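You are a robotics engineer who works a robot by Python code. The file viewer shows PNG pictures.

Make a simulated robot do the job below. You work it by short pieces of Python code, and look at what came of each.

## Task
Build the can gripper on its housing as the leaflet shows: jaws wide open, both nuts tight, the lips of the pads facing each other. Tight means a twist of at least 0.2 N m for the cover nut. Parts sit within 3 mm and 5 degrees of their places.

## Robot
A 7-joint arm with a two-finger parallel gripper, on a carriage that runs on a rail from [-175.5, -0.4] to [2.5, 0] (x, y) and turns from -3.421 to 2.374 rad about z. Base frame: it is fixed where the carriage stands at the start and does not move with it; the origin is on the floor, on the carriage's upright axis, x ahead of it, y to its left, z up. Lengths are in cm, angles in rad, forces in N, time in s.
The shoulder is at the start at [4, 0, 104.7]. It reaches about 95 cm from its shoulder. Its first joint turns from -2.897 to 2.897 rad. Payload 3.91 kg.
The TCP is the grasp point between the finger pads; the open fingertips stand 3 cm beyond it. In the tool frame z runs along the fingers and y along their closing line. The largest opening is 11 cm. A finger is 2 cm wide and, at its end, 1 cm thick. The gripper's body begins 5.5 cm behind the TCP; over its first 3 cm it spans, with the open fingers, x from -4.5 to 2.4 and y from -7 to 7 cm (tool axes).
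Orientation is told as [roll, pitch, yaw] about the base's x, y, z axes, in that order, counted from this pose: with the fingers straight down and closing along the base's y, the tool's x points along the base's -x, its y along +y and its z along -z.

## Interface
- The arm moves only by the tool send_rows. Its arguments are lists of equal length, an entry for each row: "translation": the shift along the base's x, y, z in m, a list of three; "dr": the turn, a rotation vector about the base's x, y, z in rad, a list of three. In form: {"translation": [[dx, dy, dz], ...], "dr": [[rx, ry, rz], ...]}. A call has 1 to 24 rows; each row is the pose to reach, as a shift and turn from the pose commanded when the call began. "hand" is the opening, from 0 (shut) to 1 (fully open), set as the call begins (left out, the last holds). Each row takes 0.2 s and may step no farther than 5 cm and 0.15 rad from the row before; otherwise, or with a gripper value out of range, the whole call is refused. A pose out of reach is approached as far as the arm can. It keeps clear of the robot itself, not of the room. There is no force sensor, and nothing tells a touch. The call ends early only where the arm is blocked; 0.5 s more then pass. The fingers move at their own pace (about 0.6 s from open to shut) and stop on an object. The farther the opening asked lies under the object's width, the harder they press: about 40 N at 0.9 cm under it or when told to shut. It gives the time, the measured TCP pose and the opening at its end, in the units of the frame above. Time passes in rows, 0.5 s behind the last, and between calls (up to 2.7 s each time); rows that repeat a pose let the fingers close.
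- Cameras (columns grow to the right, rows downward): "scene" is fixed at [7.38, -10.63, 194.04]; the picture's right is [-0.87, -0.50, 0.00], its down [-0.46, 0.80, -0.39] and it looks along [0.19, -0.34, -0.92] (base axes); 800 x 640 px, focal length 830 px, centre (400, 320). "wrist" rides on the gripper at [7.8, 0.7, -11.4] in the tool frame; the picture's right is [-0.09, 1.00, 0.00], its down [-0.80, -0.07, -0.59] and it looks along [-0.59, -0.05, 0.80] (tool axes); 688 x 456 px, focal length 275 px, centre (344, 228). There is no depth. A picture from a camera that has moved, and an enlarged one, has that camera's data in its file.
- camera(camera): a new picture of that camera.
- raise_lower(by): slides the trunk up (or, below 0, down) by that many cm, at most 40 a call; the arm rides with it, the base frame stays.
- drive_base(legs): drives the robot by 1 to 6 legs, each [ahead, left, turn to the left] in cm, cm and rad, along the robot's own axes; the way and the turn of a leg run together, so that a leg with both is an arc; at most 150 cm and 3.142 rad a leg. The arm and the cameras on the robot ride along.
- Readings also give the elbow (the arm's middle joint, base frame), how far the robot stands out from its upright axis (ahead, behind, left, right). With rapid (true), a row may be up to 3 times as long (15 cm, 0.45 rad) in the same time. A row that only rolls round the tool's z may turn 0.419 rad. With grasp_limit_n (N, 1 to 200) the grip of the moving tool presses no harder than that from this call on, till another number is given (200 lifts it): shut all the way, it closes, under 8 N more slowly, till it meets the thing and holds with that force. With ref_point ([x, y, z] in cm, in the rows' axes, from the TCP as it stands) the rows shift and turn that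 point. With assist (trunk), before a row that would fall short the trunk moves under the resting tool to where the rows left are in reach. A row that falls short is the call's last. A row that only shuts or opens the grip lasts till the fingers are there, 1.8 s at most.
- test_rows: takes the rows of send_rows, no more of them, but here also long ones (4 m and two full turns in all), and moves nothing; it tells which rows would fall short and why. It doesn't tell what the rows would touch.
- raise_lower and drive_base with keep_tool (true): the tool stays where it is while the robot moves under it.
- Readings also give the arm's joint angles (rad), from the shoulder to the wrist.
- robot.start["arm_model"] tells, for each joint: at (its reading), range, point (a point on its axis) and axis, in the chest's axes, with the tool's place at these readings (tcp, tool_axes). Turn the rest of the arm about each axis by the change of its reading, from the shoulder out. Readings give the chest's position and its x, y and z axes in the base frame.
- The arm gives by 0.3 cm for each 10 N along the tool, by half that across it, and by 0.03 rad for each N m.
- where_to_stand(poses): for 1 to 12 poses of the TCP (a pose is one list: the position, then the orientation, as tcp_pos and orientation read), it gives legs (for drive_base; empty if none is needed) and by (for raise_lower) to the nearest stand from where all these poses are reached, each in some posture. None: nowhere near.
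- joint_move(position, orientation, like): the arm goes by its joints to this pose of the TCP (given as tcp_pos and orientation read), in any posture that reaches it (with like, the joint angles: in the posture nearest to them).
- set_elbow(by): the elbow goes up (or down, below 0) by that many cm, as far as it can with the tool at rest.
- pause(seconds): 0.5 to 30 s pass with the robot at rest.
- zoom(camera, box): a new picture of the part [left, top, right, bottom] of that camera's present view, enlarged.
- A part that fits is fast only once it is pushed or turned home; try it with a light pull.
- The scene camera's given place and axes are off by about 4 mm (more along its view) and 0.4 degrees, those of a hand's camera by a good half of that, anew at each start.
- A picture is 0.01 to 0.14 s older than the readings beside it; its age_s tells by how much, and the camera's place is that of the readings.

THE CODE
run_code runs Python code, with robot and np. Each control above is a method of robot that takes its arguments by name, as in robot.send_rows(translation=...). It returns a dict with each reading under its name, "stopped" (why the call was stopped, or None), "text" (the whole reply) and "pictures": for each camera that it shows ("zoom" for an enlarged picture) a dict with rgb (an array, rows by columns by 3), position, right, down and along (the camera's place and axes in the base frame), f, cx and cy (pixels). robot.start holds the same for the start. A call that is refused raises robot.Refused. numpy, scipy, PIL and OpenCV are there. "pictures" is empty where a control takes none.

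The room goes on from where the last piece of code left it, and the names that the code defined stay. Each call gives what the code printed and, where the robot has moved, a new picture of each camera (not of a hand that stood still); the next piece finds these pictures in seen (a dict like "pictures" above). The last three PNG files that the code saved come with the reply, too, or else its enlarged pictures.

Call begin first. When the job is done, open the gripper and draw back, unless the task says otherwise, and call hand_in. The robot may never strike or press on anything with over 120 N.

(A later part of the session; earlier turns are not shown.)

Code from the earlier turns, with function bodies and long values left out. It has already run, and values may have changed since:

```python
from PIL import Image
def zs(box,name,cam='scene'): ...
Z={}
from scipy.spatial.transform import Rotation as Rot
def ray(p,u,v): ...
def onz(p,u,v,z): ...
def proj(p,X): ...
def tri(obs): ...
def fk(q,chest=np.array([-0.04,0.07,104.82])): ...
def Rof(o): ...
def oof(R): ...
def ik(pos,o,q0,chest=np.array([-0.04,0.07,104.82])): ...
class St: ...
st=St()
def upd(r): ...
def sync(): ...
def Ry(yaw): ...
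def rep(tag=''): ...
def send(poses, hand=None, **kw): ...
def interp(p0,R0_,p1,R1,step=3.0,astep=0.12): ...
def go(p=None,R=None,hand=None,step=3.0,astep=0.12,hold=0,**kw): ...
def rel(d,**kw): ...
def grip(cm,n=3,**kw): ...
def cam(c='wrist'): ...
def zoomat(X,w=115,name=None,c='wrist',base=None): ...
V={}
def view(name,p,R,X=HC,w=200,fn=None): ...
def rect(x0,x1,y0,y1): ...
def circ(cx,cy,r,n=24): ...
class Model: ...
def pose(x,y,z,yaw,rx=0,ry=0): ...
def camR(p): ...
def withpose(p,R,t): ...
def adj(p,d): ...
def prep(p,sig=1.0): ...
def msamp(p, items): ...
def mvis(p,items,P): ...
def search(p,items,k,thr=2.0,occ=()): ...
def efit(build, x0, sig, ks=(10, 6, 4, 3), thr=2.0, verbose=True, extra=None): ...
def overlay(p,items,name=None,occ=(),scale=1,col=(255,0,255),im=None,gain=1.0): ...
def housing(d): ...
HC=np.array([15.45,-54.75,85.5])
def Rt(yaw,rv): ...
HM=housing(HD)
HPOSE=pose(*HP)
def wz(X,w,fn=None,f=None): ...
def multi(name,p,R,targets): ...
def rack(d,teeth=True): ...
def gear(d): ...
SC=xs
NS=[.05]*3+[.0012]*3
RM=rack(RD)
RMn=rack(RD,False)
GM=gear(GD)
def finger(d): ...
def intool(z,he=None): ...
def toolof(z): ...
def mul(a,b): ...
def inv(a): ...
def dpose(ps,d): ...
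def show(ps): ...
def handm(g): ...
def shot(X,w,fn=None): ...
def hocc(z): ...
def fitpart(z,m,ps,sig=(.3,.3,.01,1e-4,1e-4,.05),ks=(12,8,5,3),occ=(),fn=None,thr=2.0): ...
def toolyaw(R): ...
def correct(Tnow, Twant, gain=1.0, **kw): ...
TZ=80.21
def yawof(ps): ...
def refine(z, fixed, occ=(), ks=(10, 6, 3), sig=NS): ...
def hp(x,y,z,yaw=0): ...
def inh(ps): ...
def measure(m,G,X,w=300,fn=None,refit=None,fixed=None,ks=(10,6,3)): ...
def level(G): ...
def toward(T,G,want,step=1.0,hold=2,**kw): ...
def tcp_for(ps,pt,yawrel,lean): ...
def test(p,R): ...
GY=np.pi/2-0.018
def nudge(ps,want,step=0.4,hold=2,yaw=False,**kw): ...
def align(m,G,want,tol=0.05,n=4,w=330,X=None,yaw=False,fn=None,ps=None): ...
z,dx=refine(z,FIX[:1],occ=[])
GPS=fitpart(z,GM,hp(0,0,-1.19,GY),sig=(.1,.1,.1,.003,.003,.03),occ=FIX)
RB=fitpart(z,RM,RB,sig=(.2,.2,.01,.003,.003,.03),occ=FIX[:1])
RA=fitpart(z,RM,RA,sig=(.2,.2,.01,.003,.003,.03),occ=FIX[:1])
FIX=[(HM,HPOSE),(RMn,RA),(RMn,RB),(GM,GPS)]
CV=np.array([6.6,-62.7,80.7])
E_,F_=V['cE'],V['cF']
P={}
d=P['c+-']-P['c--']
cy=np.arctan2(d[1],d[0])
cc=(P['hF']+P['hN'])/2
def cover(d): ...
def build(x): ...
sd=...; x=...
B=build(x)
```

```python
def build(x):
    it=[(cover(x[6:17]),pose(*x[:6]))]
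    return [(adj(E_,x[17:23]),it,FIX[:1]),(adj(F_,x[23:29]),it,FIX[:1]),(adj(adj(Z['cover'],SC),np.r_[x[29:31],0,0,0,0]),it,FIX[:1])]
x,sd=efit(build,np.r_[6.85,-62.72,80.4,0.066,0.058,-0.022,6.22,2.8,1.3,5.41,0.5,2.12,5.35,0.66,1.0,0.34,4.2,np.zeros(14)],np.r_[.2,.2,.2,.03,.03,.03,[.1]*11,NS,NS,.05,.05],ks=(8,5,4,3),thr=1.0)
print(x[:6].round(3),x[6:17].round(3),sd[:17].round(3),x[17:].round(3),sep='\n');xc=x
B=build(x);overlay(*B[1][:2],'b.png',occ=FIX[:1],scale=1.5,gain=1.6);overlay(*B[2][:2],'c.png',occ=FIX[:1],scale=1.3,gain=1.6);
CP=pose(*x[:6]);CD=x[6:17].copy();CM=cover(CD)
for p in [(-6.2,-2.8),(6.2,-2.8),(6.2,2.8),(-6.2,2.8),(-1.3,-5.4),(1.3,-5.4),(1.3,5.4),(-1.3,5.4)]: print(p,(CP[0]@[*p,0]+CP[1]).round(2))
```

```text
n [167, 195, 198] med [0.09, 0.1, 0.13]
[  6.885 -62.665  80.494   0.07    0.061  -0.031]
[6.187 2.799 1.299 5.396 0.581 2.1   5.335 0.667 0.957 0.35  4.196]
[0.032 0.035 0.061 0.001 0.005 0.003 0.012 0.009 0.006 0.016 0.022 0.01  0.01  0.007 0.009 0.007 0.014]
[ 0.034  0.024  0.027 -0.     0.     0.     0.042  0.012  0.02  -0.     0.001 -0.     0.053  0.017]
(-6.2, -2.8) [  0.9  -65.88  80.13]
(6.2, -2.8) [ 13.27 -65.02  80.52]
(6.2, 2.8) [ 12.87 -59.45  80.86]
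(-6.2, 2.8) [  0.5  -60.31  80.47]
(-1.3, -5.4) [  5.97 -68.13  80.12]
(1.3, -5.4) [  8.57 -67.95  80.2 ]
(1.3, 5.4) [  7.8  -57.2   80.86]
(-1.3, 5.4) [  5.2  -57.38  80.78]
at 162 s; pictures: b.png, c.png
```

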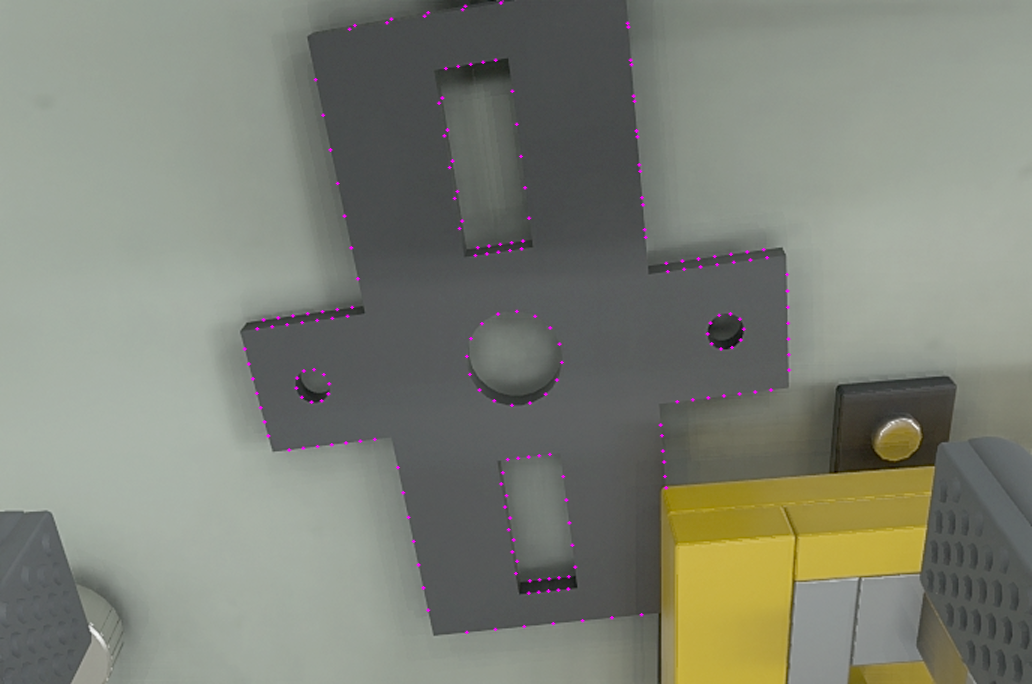

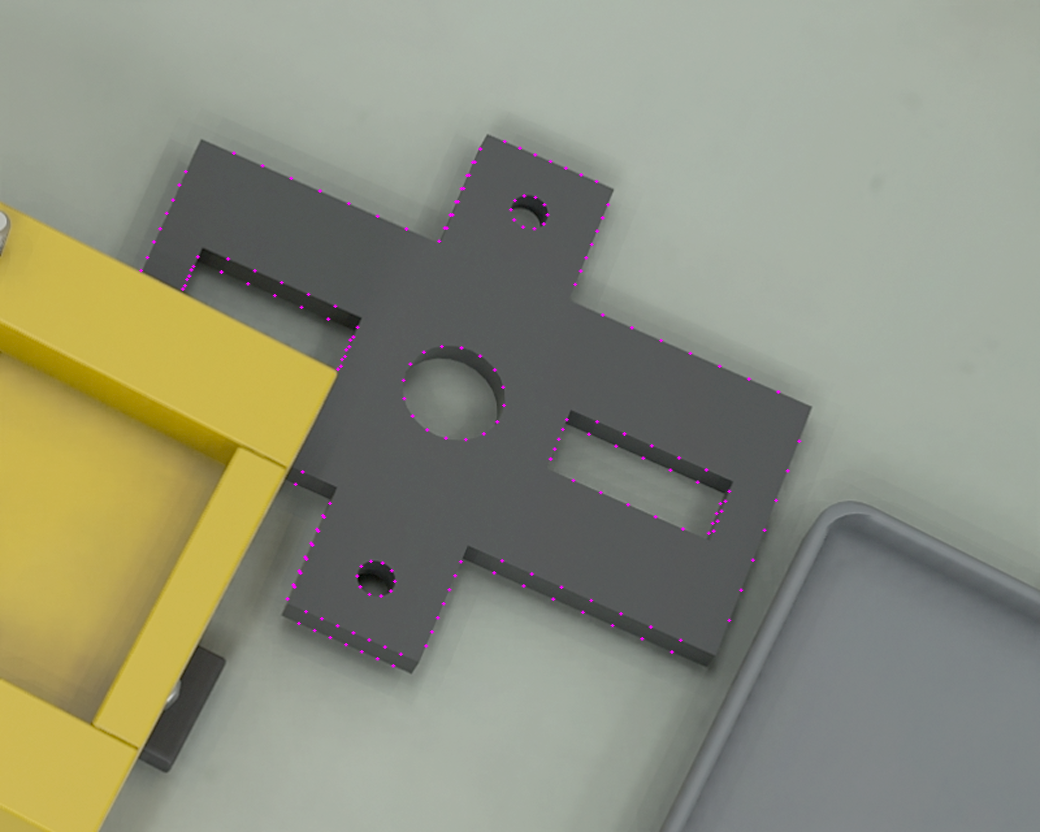

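```python
CD=np.array([6.19,2.8,1.3,5.4,0.59,2.1,5.335,0.667,0.957,0.35,4.198]);CM=cover(CD)
def grasp_cover(cp,h=0.14):
    return cp[0]@Ry(-np.pi),cp[0]@[-2.6,0,3+h]+cp[1]
Rg,pg=grasp_cover(CP)
go([5,-62.5,95],-np.pi/2,hand=6.8/11);go([4.3,-62.8,93],Rg);go(pg-4*Rg[:,2],Rg,step=1.5,hold=2);rep();print(st.q)
z=shot(CP[1],330);cp=fitpart(z,CM,CP,sig=(.3,.3,.1,.003,.003,.01),occ=FIX,fn='a.png',thr=1.0);T=toolof(z);print(show(cp))
```

```text
tcp [  4.06 -63.32  87.32] o [-0.06   0.028 -3.069] gap 6.78 | cmd [  4.1  -63.3   87.54] [-0.061  0.031 -3.072] t 169.5
[ 0.44   0.833  0.147  1.428 -0.105  0.953  1.569]
n [200] med [0.15]
[  6.873 -62.674  80.419   0.061  -0.031   0.068]
at 170 s; pictures: scene, wrist, a.png
```

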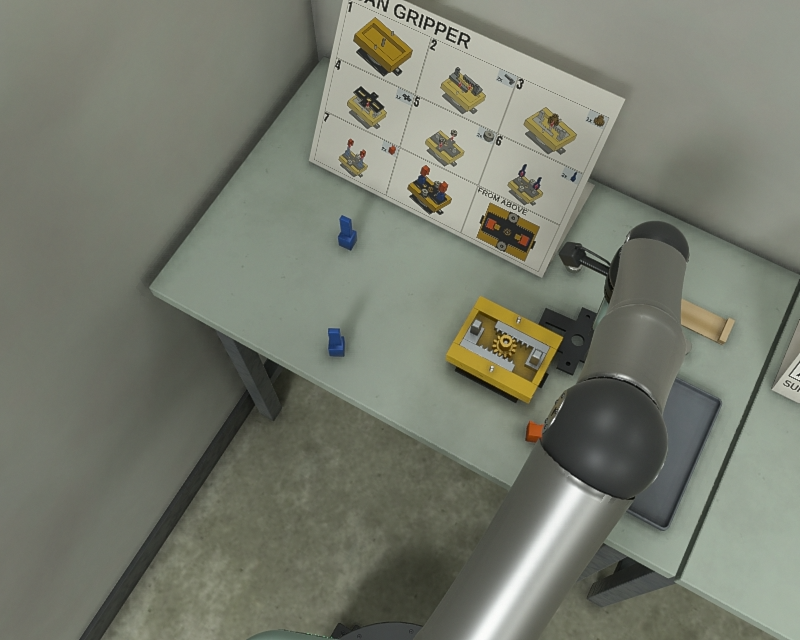

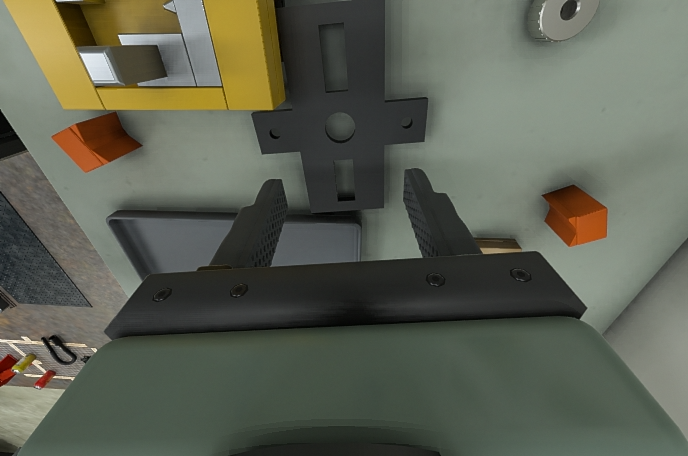

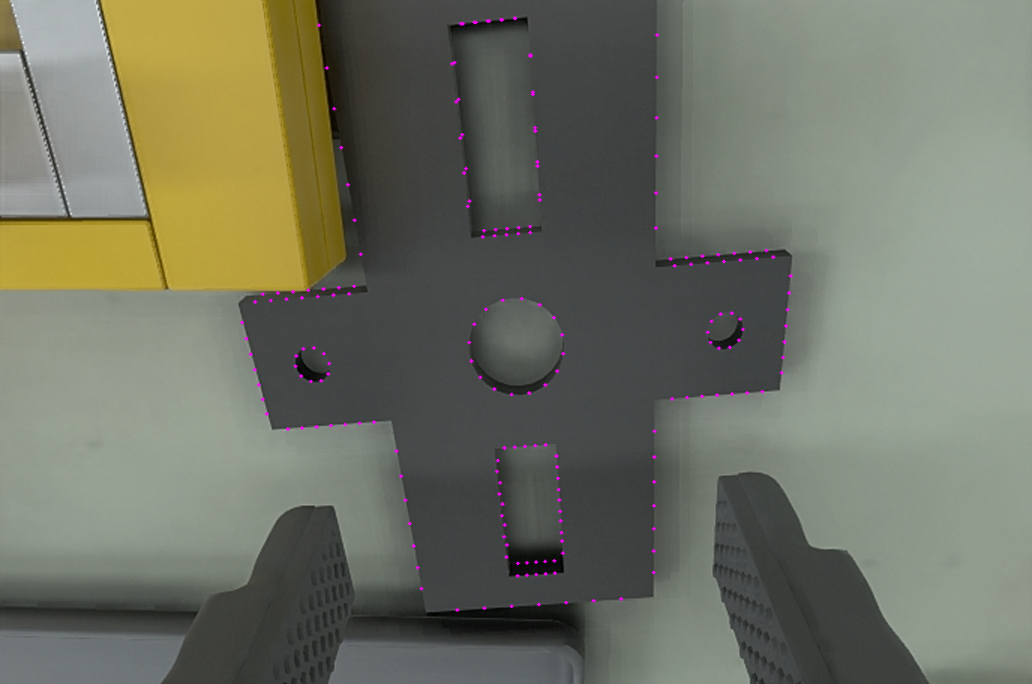

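```python
Rg,pg=grasp_cover(cp);correct(T,(Rg,pg-0.9*Rg[:,2]),step=0.8,hold=2);rep()
for i in range(3):
    z=shot(CP[1],380);cp=fitpart(z,CM,cp,sig=(.3,.3,.1,.003,.003,.01),occ=FIX,fn='a.png',thr=1.0);T=toolof(z)
    Rg,pg=grasp_cover(cp);e=T[1]-pg;print(show(cp),'err',e.round(2))
    if np.abs(e[:2]).max()<0.13 and abs(e[2])<0.06 or i==2: break
    go(st.cp-e,step=0.3,hold=2);rep()
```

```text
tcp [  4.18 -63.1   84.45] o [-0.062  0.034 -3.073] gap 6.78 | cmd [  3.99 -63.1   84.48] [-0.062  0.034 -3.075] t 170.8
n [191] med [0.17]
[  6.993 -62.812  80.443   0.06   -0.03    0.068] err [ 0.04 -0.02  1.  ]
 tcp [  3.95 -63.01  83.42] o [-0.062  0.034 -3.073] gap 6.78 | cmd [  3.95 -63.08  83.48] [-0.062  0.034 -3.075] t 172.1
n [182] med [0.14]
[  6.856 -62.722  80.404   0.059  -0.029   0.068] err [-0.06 -0.01 -0.02]
at 172 s; pictures: scene, wrist, a.png
```

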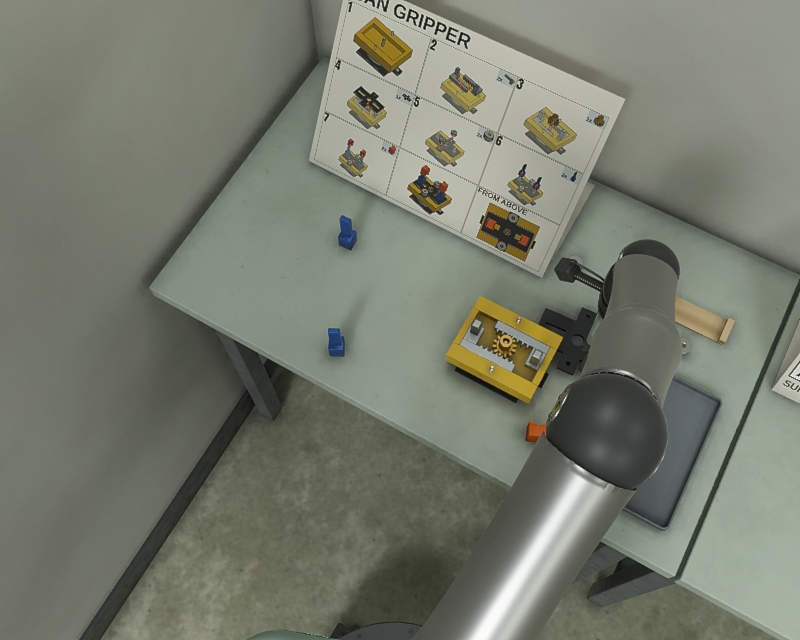

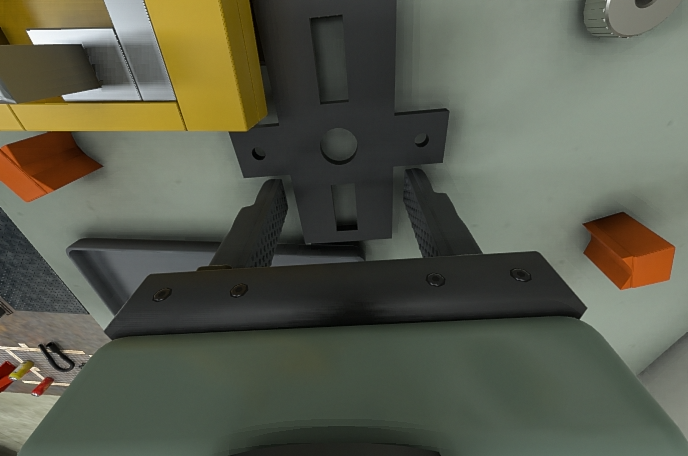

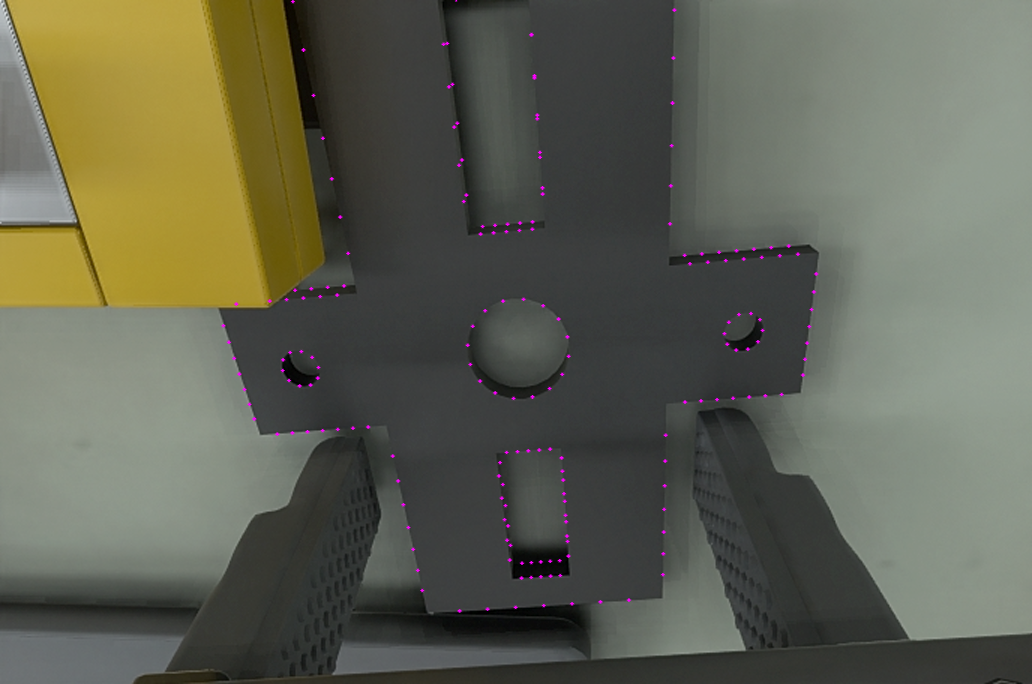

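```python
grip(0,6,grasp_limit_n=40);rep()
z=shot(CP[1],380);cp=fitpart(z,CM,cp,sig=(.2,.2,.1,.01,.01,.01),occ=FIX,thr=1.0);T=toolof(z);G=mul(inv(T),cp);print(show(cp),G[1].round(3))
rel([0.1,-0.2,0.8],step=0.25);rel([0.1,-1.8,0.1],step=0.4,hold=2);rep()
z=shot(CP[1]+[0,-2,1],380);T=toolof(z);cp=fitpart(z,CM,mul(T,G),sig=(.1,.1,.1,.02,.02,.01),occ=FIX,thr=1.0,fn='a.png');G=mul(inv(T),cp);print(show(cp),G[1].round(3))
```

```text
tcp [  3.95 -63.01  83.41] o [-0.062  0.034 -3.075] gap 5.56 | cmd [  3.95 -63.08  83.48] [-0.062  0.034 -3.075] t 173.7
n [175] med [0.14]
[  6.857 -62.744  80.399   0.054  -0.027   0.07 ] [2.655 0.014 3.137]
 tcp [  4.03 -65.02  84.36] o [-0.062  0.032 -3.075] gap 5.56 | cmd [  4.15 -65.08  84.38] [-0.062  0.034 -3.075] t 176.4
n [178] med [0.12]
[  7.019 -64.726  81.438   0.053  -0.025   0.071] [2.653 0.016 3.142]
at 176 s; pictures: scene, wrist, a.png
```

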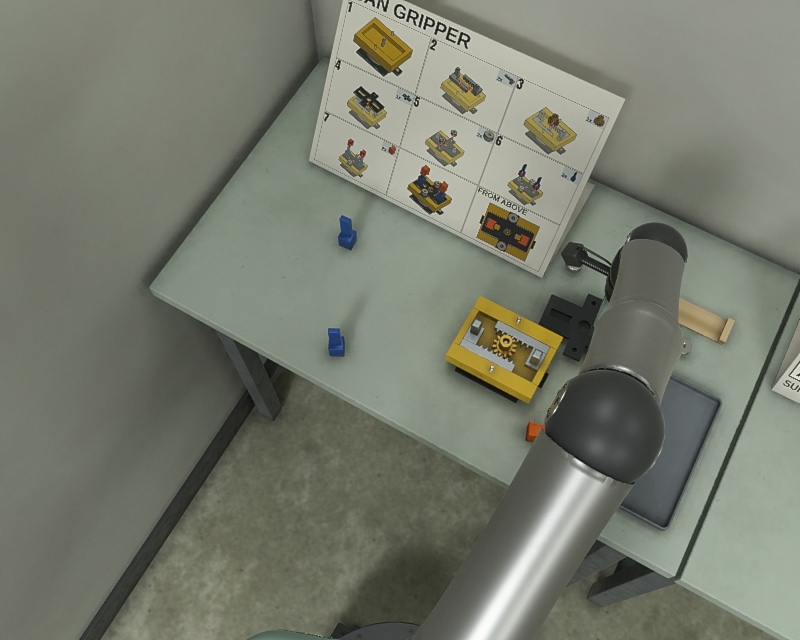

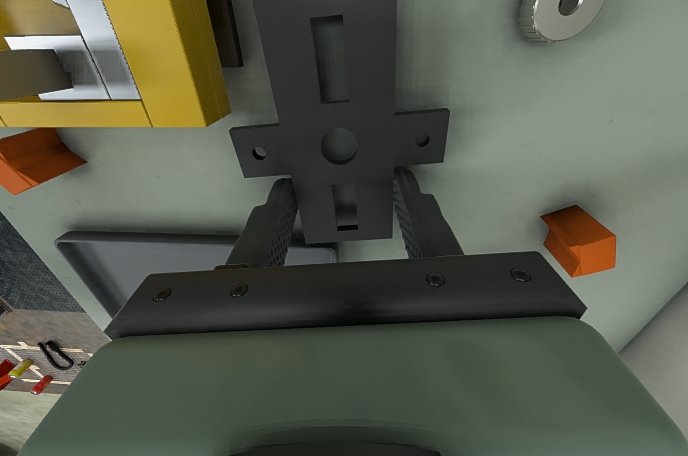

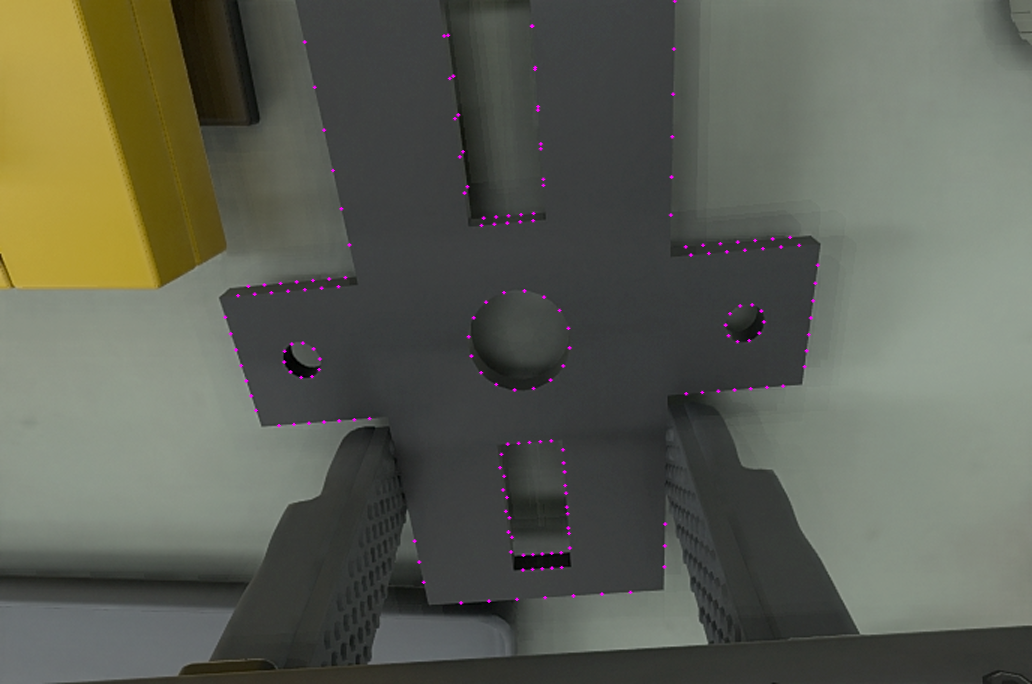

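```python
go([st.cp[0],st.cp[1],94.5],step=1.2)
want=hp(0,0,3.4,0);Tw=mul(want,inv(G));go([Tw[1][0],Tw[1][1],94.5],Tw[0],step=1.5,astep=0.03);go(Tw[1],Tw[0],step=0.8,hold=2);rep()
T,ps,G=measure(CM,G,HC+[0,0,3],400,'a.png',refit=(.05,.05,.05,.01,.01,.01))
```

```text
tcp [ 12.82 -54.94  92.13] o [-0.011  0.005  3.138] gap 5.56 | cmd [ 12.81 -54.83  92.06] [-0.01   0.006  3.137] t 182.1
n [183] med [0.42]
n [190] med [0.14]
part in housing [ 0.266 -0.032  3.443  0.    -0.002  0.002] G [2.655 0.02  3.142] camfix [-0.09 -0.03 -0.07]
at 182 s; pictures: scene, wrist, a.png
```

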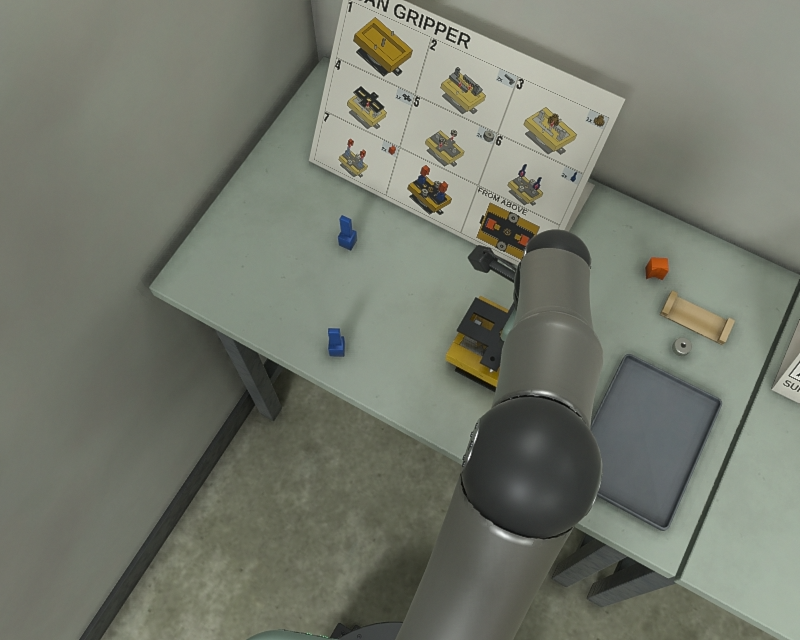

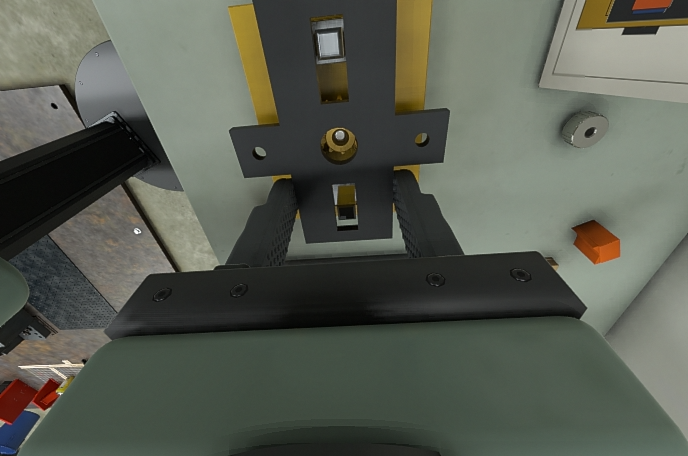

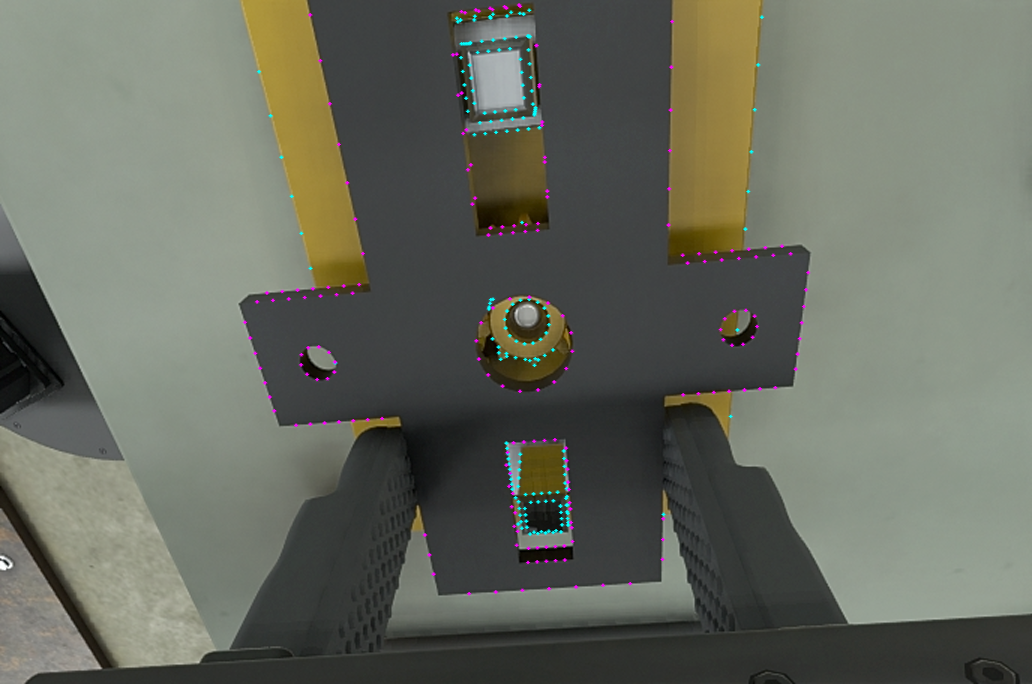

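```python
def measureN(m,G,views,fixed=None,ks=(14,8,5,3),fns=(),sig=None,thr=2.0):
    fixed=FIX if fixed is None else fixed
    zs_=[shot(X,w) for X,w in views]
    def b(x):
        out=[]
        for z in zs_:
            zz=adj(z,x);T=toolof(zz);out.append((zz,fixed,hocc(zz)+([(m,mul(T,G))] if m else [])))
        return out
    x,sd=efit(b,np.zeros(6),np.array([.1]*3+[.0015]*3) if sig is None else sig,ks=ks,thr=thr)
    zs_=[adj(z,x) for z in zs_];T=toolof(zs_[0]);ps=mul(T,G) if m else T
    ims=[]
    for z in zs_:
        im=overlay(z,fixed,occ=hocc(z)+([(m,ps)] if m else []),col=(0,255,255),gain=1.3)
        if m: overlay(z,[(m,ps)],occ=hocc(z)+fixed,im=im)
        ims.append(im)
    while len(ims)%2: ims.append(ims[0]*0)
    Image.fromarray(np.vstack([np.hstack(ims[i:i+2]) for i in range(0,len(ims),2)])).save('a.png')
    print('part in housing',inh(ps),'camfix',x[:3].round(2),'sd',sd[:3].round(3));st.zs=zs_
    return T,ps
CVW=[(HC+[0,0,2],400),(HC+[4.6,0,2.7],130),(HC+[0,0,1.8],115),(HC+[-4.6,0,2.7],115)]
T,ps=measureN(CM,G,CVW)
```

```text
n [181, 66, 30, 64] med [0.41, 0.69, 0.28, 0.67]
part in housing [ 0.26  -0.018  3.435 -0.    -0.002  0.003] camfix [-0.12 -0.03 -0.06] sd [0.021 0.02  0.011]
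at 182 s; pictures: a.png
```

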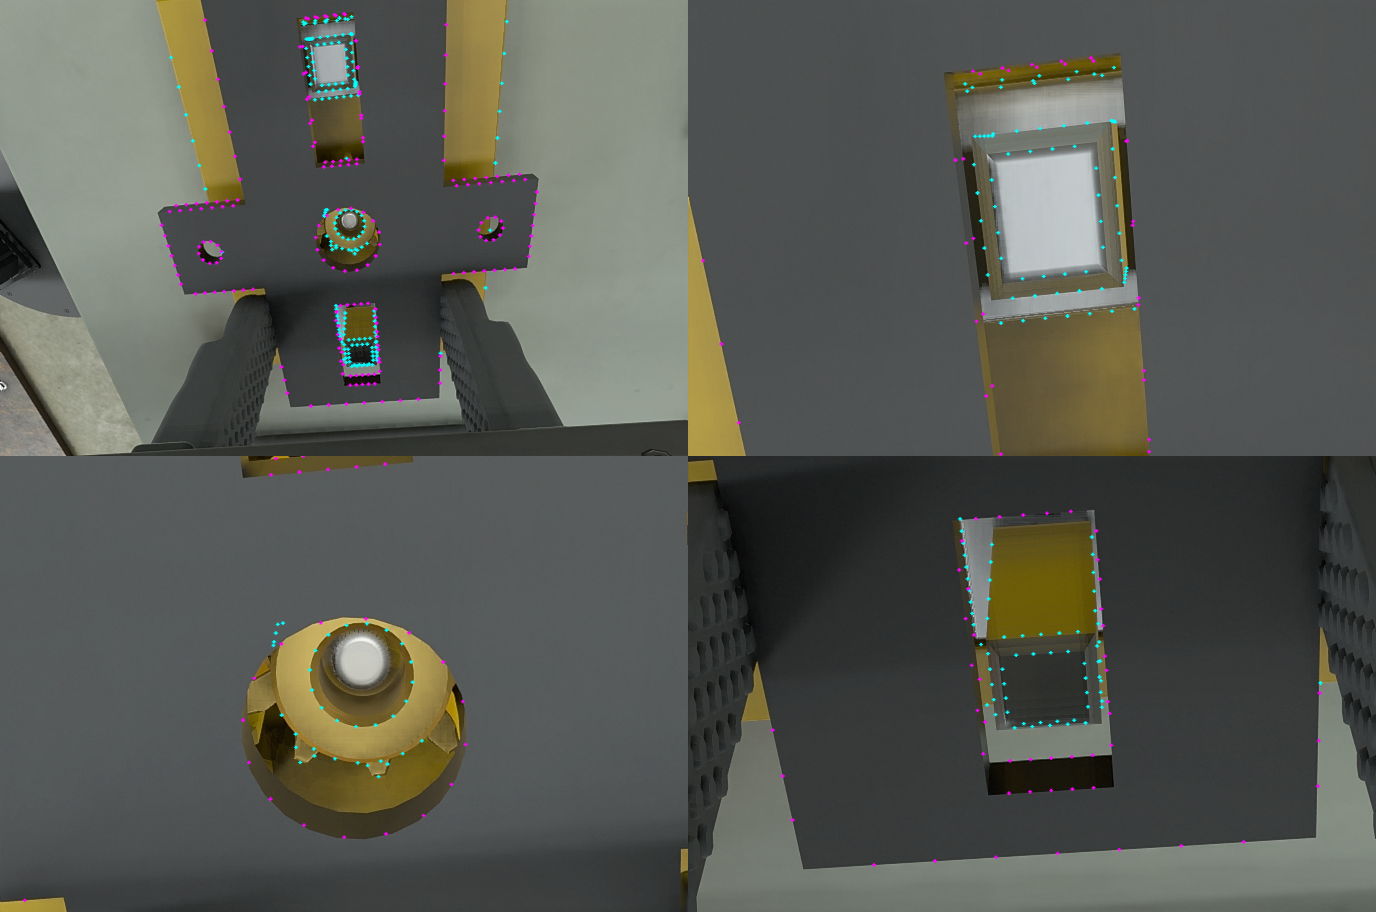

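```python
def alignN(m,G,want,views,ps,tol=0.04,n=4,ztol=0.1,yaw=False,**kw):
    for i in range(n):
        nudge(ps,want,yaw=yaw and i==0)
        T,ps=measureN(m,G,views,**kw)
        if np.abs((ps[1]-want[1])[:2]).max()<tol and abs(ps[1][2]-want[1][2])<ztol: break
    return ps
ps=alignN(CM,G,hp(0,0.01,2.95,0),CVW,ps,yaw=True);rep()
```

```text
n [162, 49, 26, 56] med [0.51, 0.47, 0.13, 0.38]
part in housing [-0.068  0.051  2.916 -0.001 -0.     0.003] camfix [-0.12  0.01  0.1 ] sd [0.02  0.023 0.012]
n [162, 53, 25, 56] med [0.53, 0.8, 0.26, 0.37]
part in housing [-0.061  0.053  2.913 -0.001 -0.     0.002] camfix [-0.11  0.01  0.1 ] sd [0.02  0.023 0.012]
n [157, 53, 31, 48] med [0.57, 0.86, 0.26, 0.82]
part in housing [ 0.107 -0.062  3.041  0.    -0.001  0.003] camfix [-0.02  0.08  0.01] sd [0.021 0.023 0.013]
n [145, 48, 27, 47] med [0.58, 0.82, 0.38, 0.64]
part in housing [-0.147  0.08   2.774  0.001  0.001  0.003] camfix [ 0.03 -0.08  0.12] sd [0.02  0.023 0.014]
 tcp [ 12.57 -54.67  91.62] o [-0.011  0.005  3.138] gap 5.56 | cmd [ 12.57 -54.81  91.55] [-0.01   0.006  3.134] t 185.2
at 185 s; pictures: scene, wrist, a.png
```

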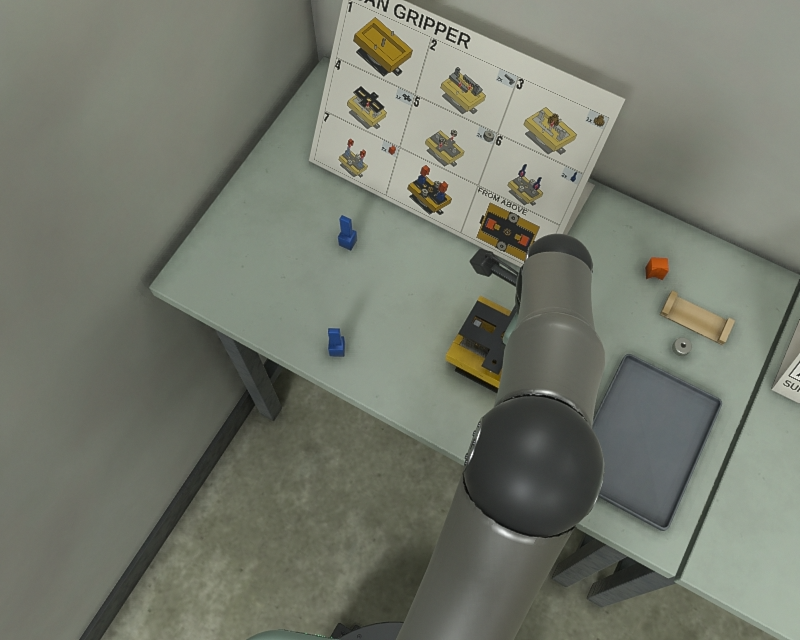

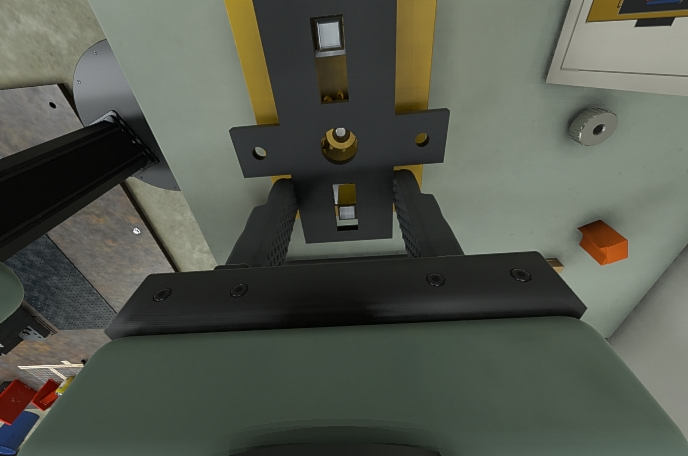

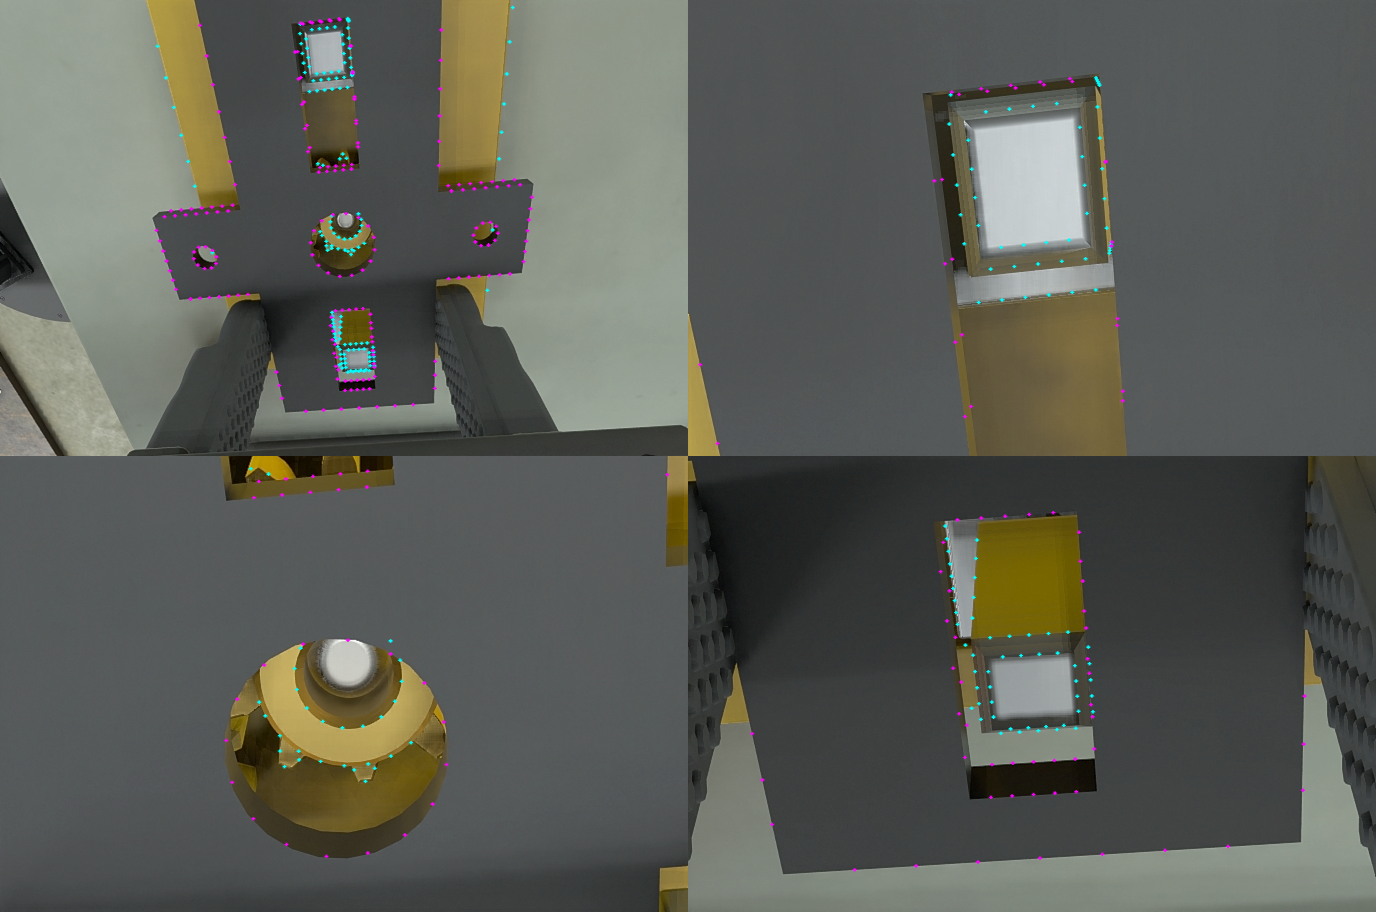

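```python
p1=st.cp+[0.08,-0.05,0.15]
send([(p1,st.cR)]*2+[(p1-[0,0,0.15*k],st.cR) for k in range(1,7)]+[(p1-[0,0,0.9],st.cR)]*2);rep()
T,ps=measureN(CM,G,CVW)
z=st.zs[0];cp=fitpart(z,CM,ps,sig=(.05,.05,.05,.02,.02,.01),occ=FIX,ks=(8,5,3));print(inh(cp))
```

```text
tcp [ 12.62 -54.83  90.84] o [-0.011  0.005  3.138] gap 5.56 | cmd [ 12.65 -54.86  90.8 ] [-0.01   0.006  3.134] t 187.3
n [151, 40, 26, 57] med [0.52, 0.8, 1.1, 0.92]
part in housing [-0.05  -0.042  2.034 -0.001  0.002  0.003] camfix [ 0.03 -0.11  0.07] sd [0.02  0.022 0.012]
n [184] med [0.16]
[-0.045 -0.041  2.042 -0.002 -0.     0.003]
at 187 s; pictures: scene, wrist, a.png
```

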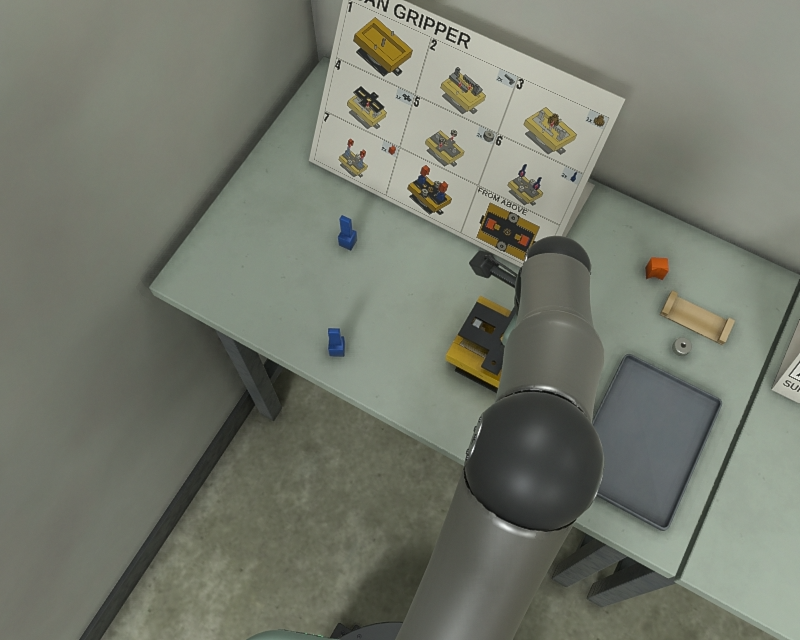

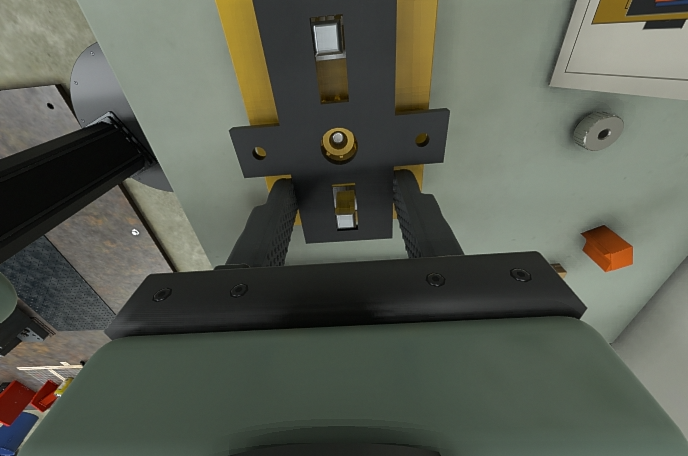

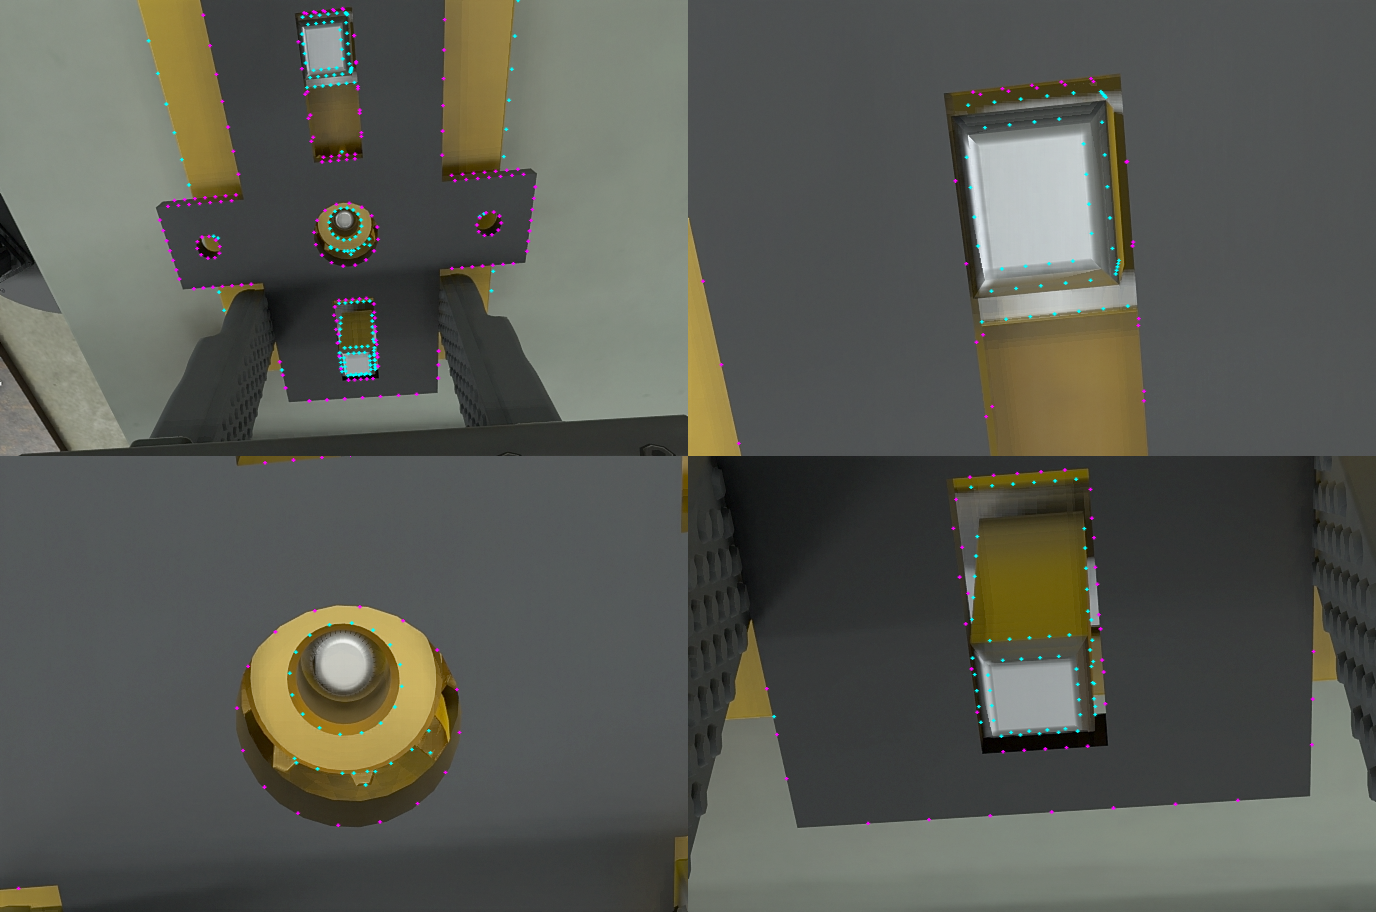

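```python
def chk():
    T,ps=measureN(CM,G,CVW);cp=fitpart(st.zs[0],CM,ps,sig=(.05,.05,.08,.03,.03,.01),occ=FIX,ks=(10,6,3));print('cover',inh(cp));return ps,cp
rel([0.05,0.04,-0.55],step=0.12,hold=2);rep();ps,cp=chk()
h=inh(cp)
if h[2]<1.65 and np.abs(h[3:5]).max()<0.012:
    rel([-0.5*h[0],-0.5*h[1],0.9-h[2]],step=0.12,hold=2);rep();ps,cp=chk()
```

```text
tcp [ 12.73 -54.76  90.25] o [-0.011  0.005  3.138] gap 5.56 | cmd [ 12.7  -54.82  90.25] [-0.01   0.006  3.134] t 188.8
n [153, 49, 23, 58] med [0.66, 0.84, 1.01, 1.04]
part in housing [ 0.07  -0.018  1.664 -0.001  0.     0.003] camfix [-0.06  0.    0.12] sd [0.019 0.021 0.011]
n [167] med [0.11]
cover [ 0.067 -0.017  1.66  -0.002 -0.     0.003]
at 189 s; pictures: scene, wrist, a.png
```

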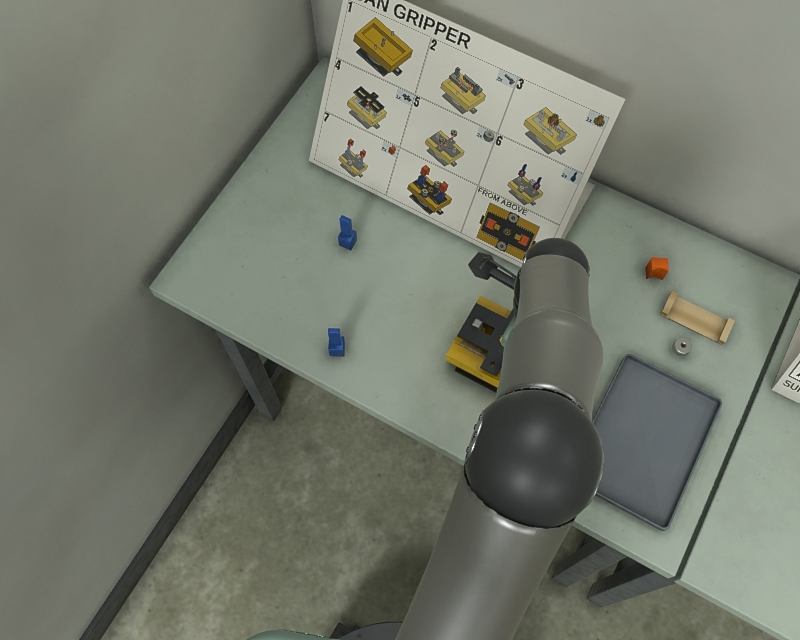

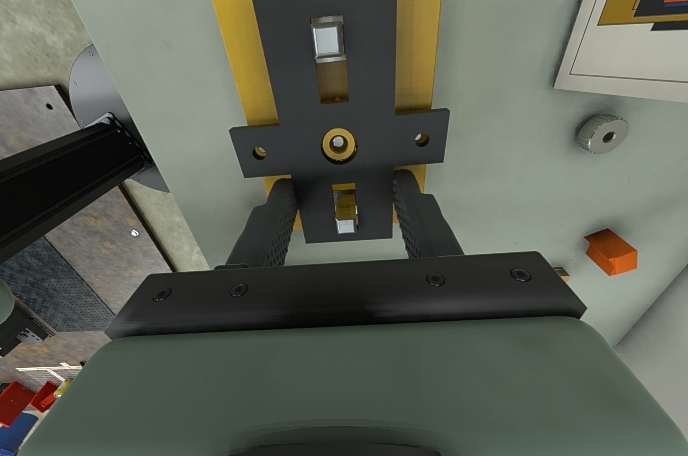

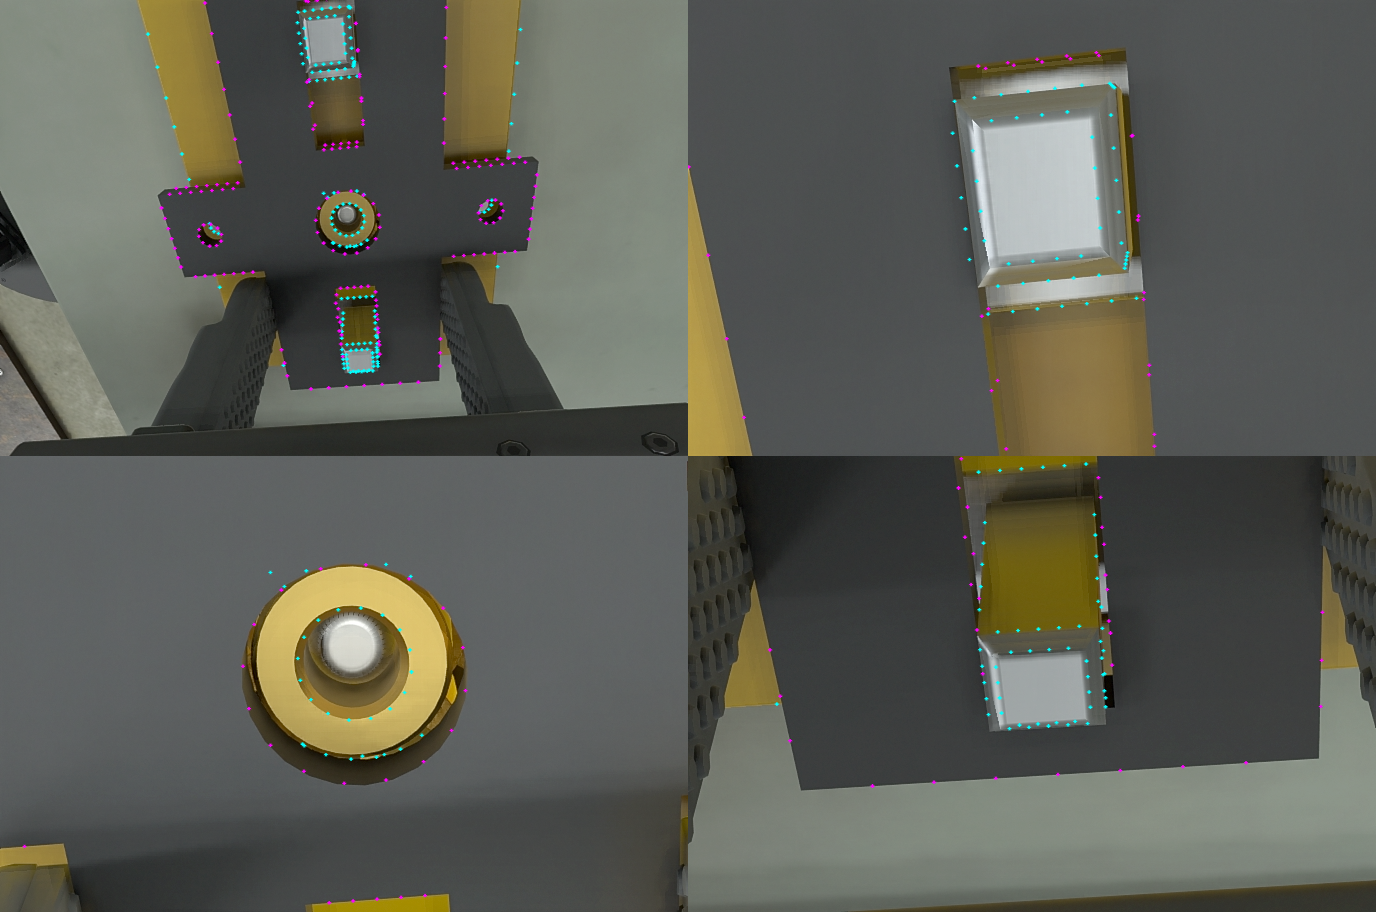

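```python
rel([-0.04,0.01,-0.7],step=0.12,hold=2);rep();ps,cp=chk()
h=inh(cp)
if h[2]<1.1 and np.abs(h[3:5]).max()<0.012:
    rel([-0.5*h[0],-0.5*h[1],0.0-h[2]],step=0.15,hold=2);rep();ps,cp=chk()
```

```text
tcp [ 12.64 -54.81  89.52] o [-0.011  0.005  3.138] gap 5.56 | cmd [ 12.66 -54.81  89.55] [-0.01   0.006  3.134] t 190.5
n [157, 21, 31, 54] med [0.89, 1.06, 0.87, 0.61]
part in housing [-0.136  0.067  0.7    0.001  0.     0.004] camfix [-0.02 -0.18  0.23] sd [0.018 0.022 0.019]
n [161] med [0.13]
cover [-0.138  0.068  0.699  0.     0.001  0.003]
 tcp [ 12.8  -54.75  88.79] o [-0.011  0.005  3.138] gap 5.56 | cmd [ 12.73 -54.85  88.85] [-0.01   0.006  3.134] t 192.0
n [179, 40, 30, 40] med [0.94, 0.85, 1.63, 0.95]
part in housing [0.051 0.076 0.191 0.001 0.001 0.005] camfix [ 0.05 -0.01  0.02] sd [0.019 0.019 0.011]
n [152] med [0.19]
cover [ 0.054  0.085  0.204 -0.003 -0.001  0.006]
at 192 s; pictures: scene, wrist, a.png
```

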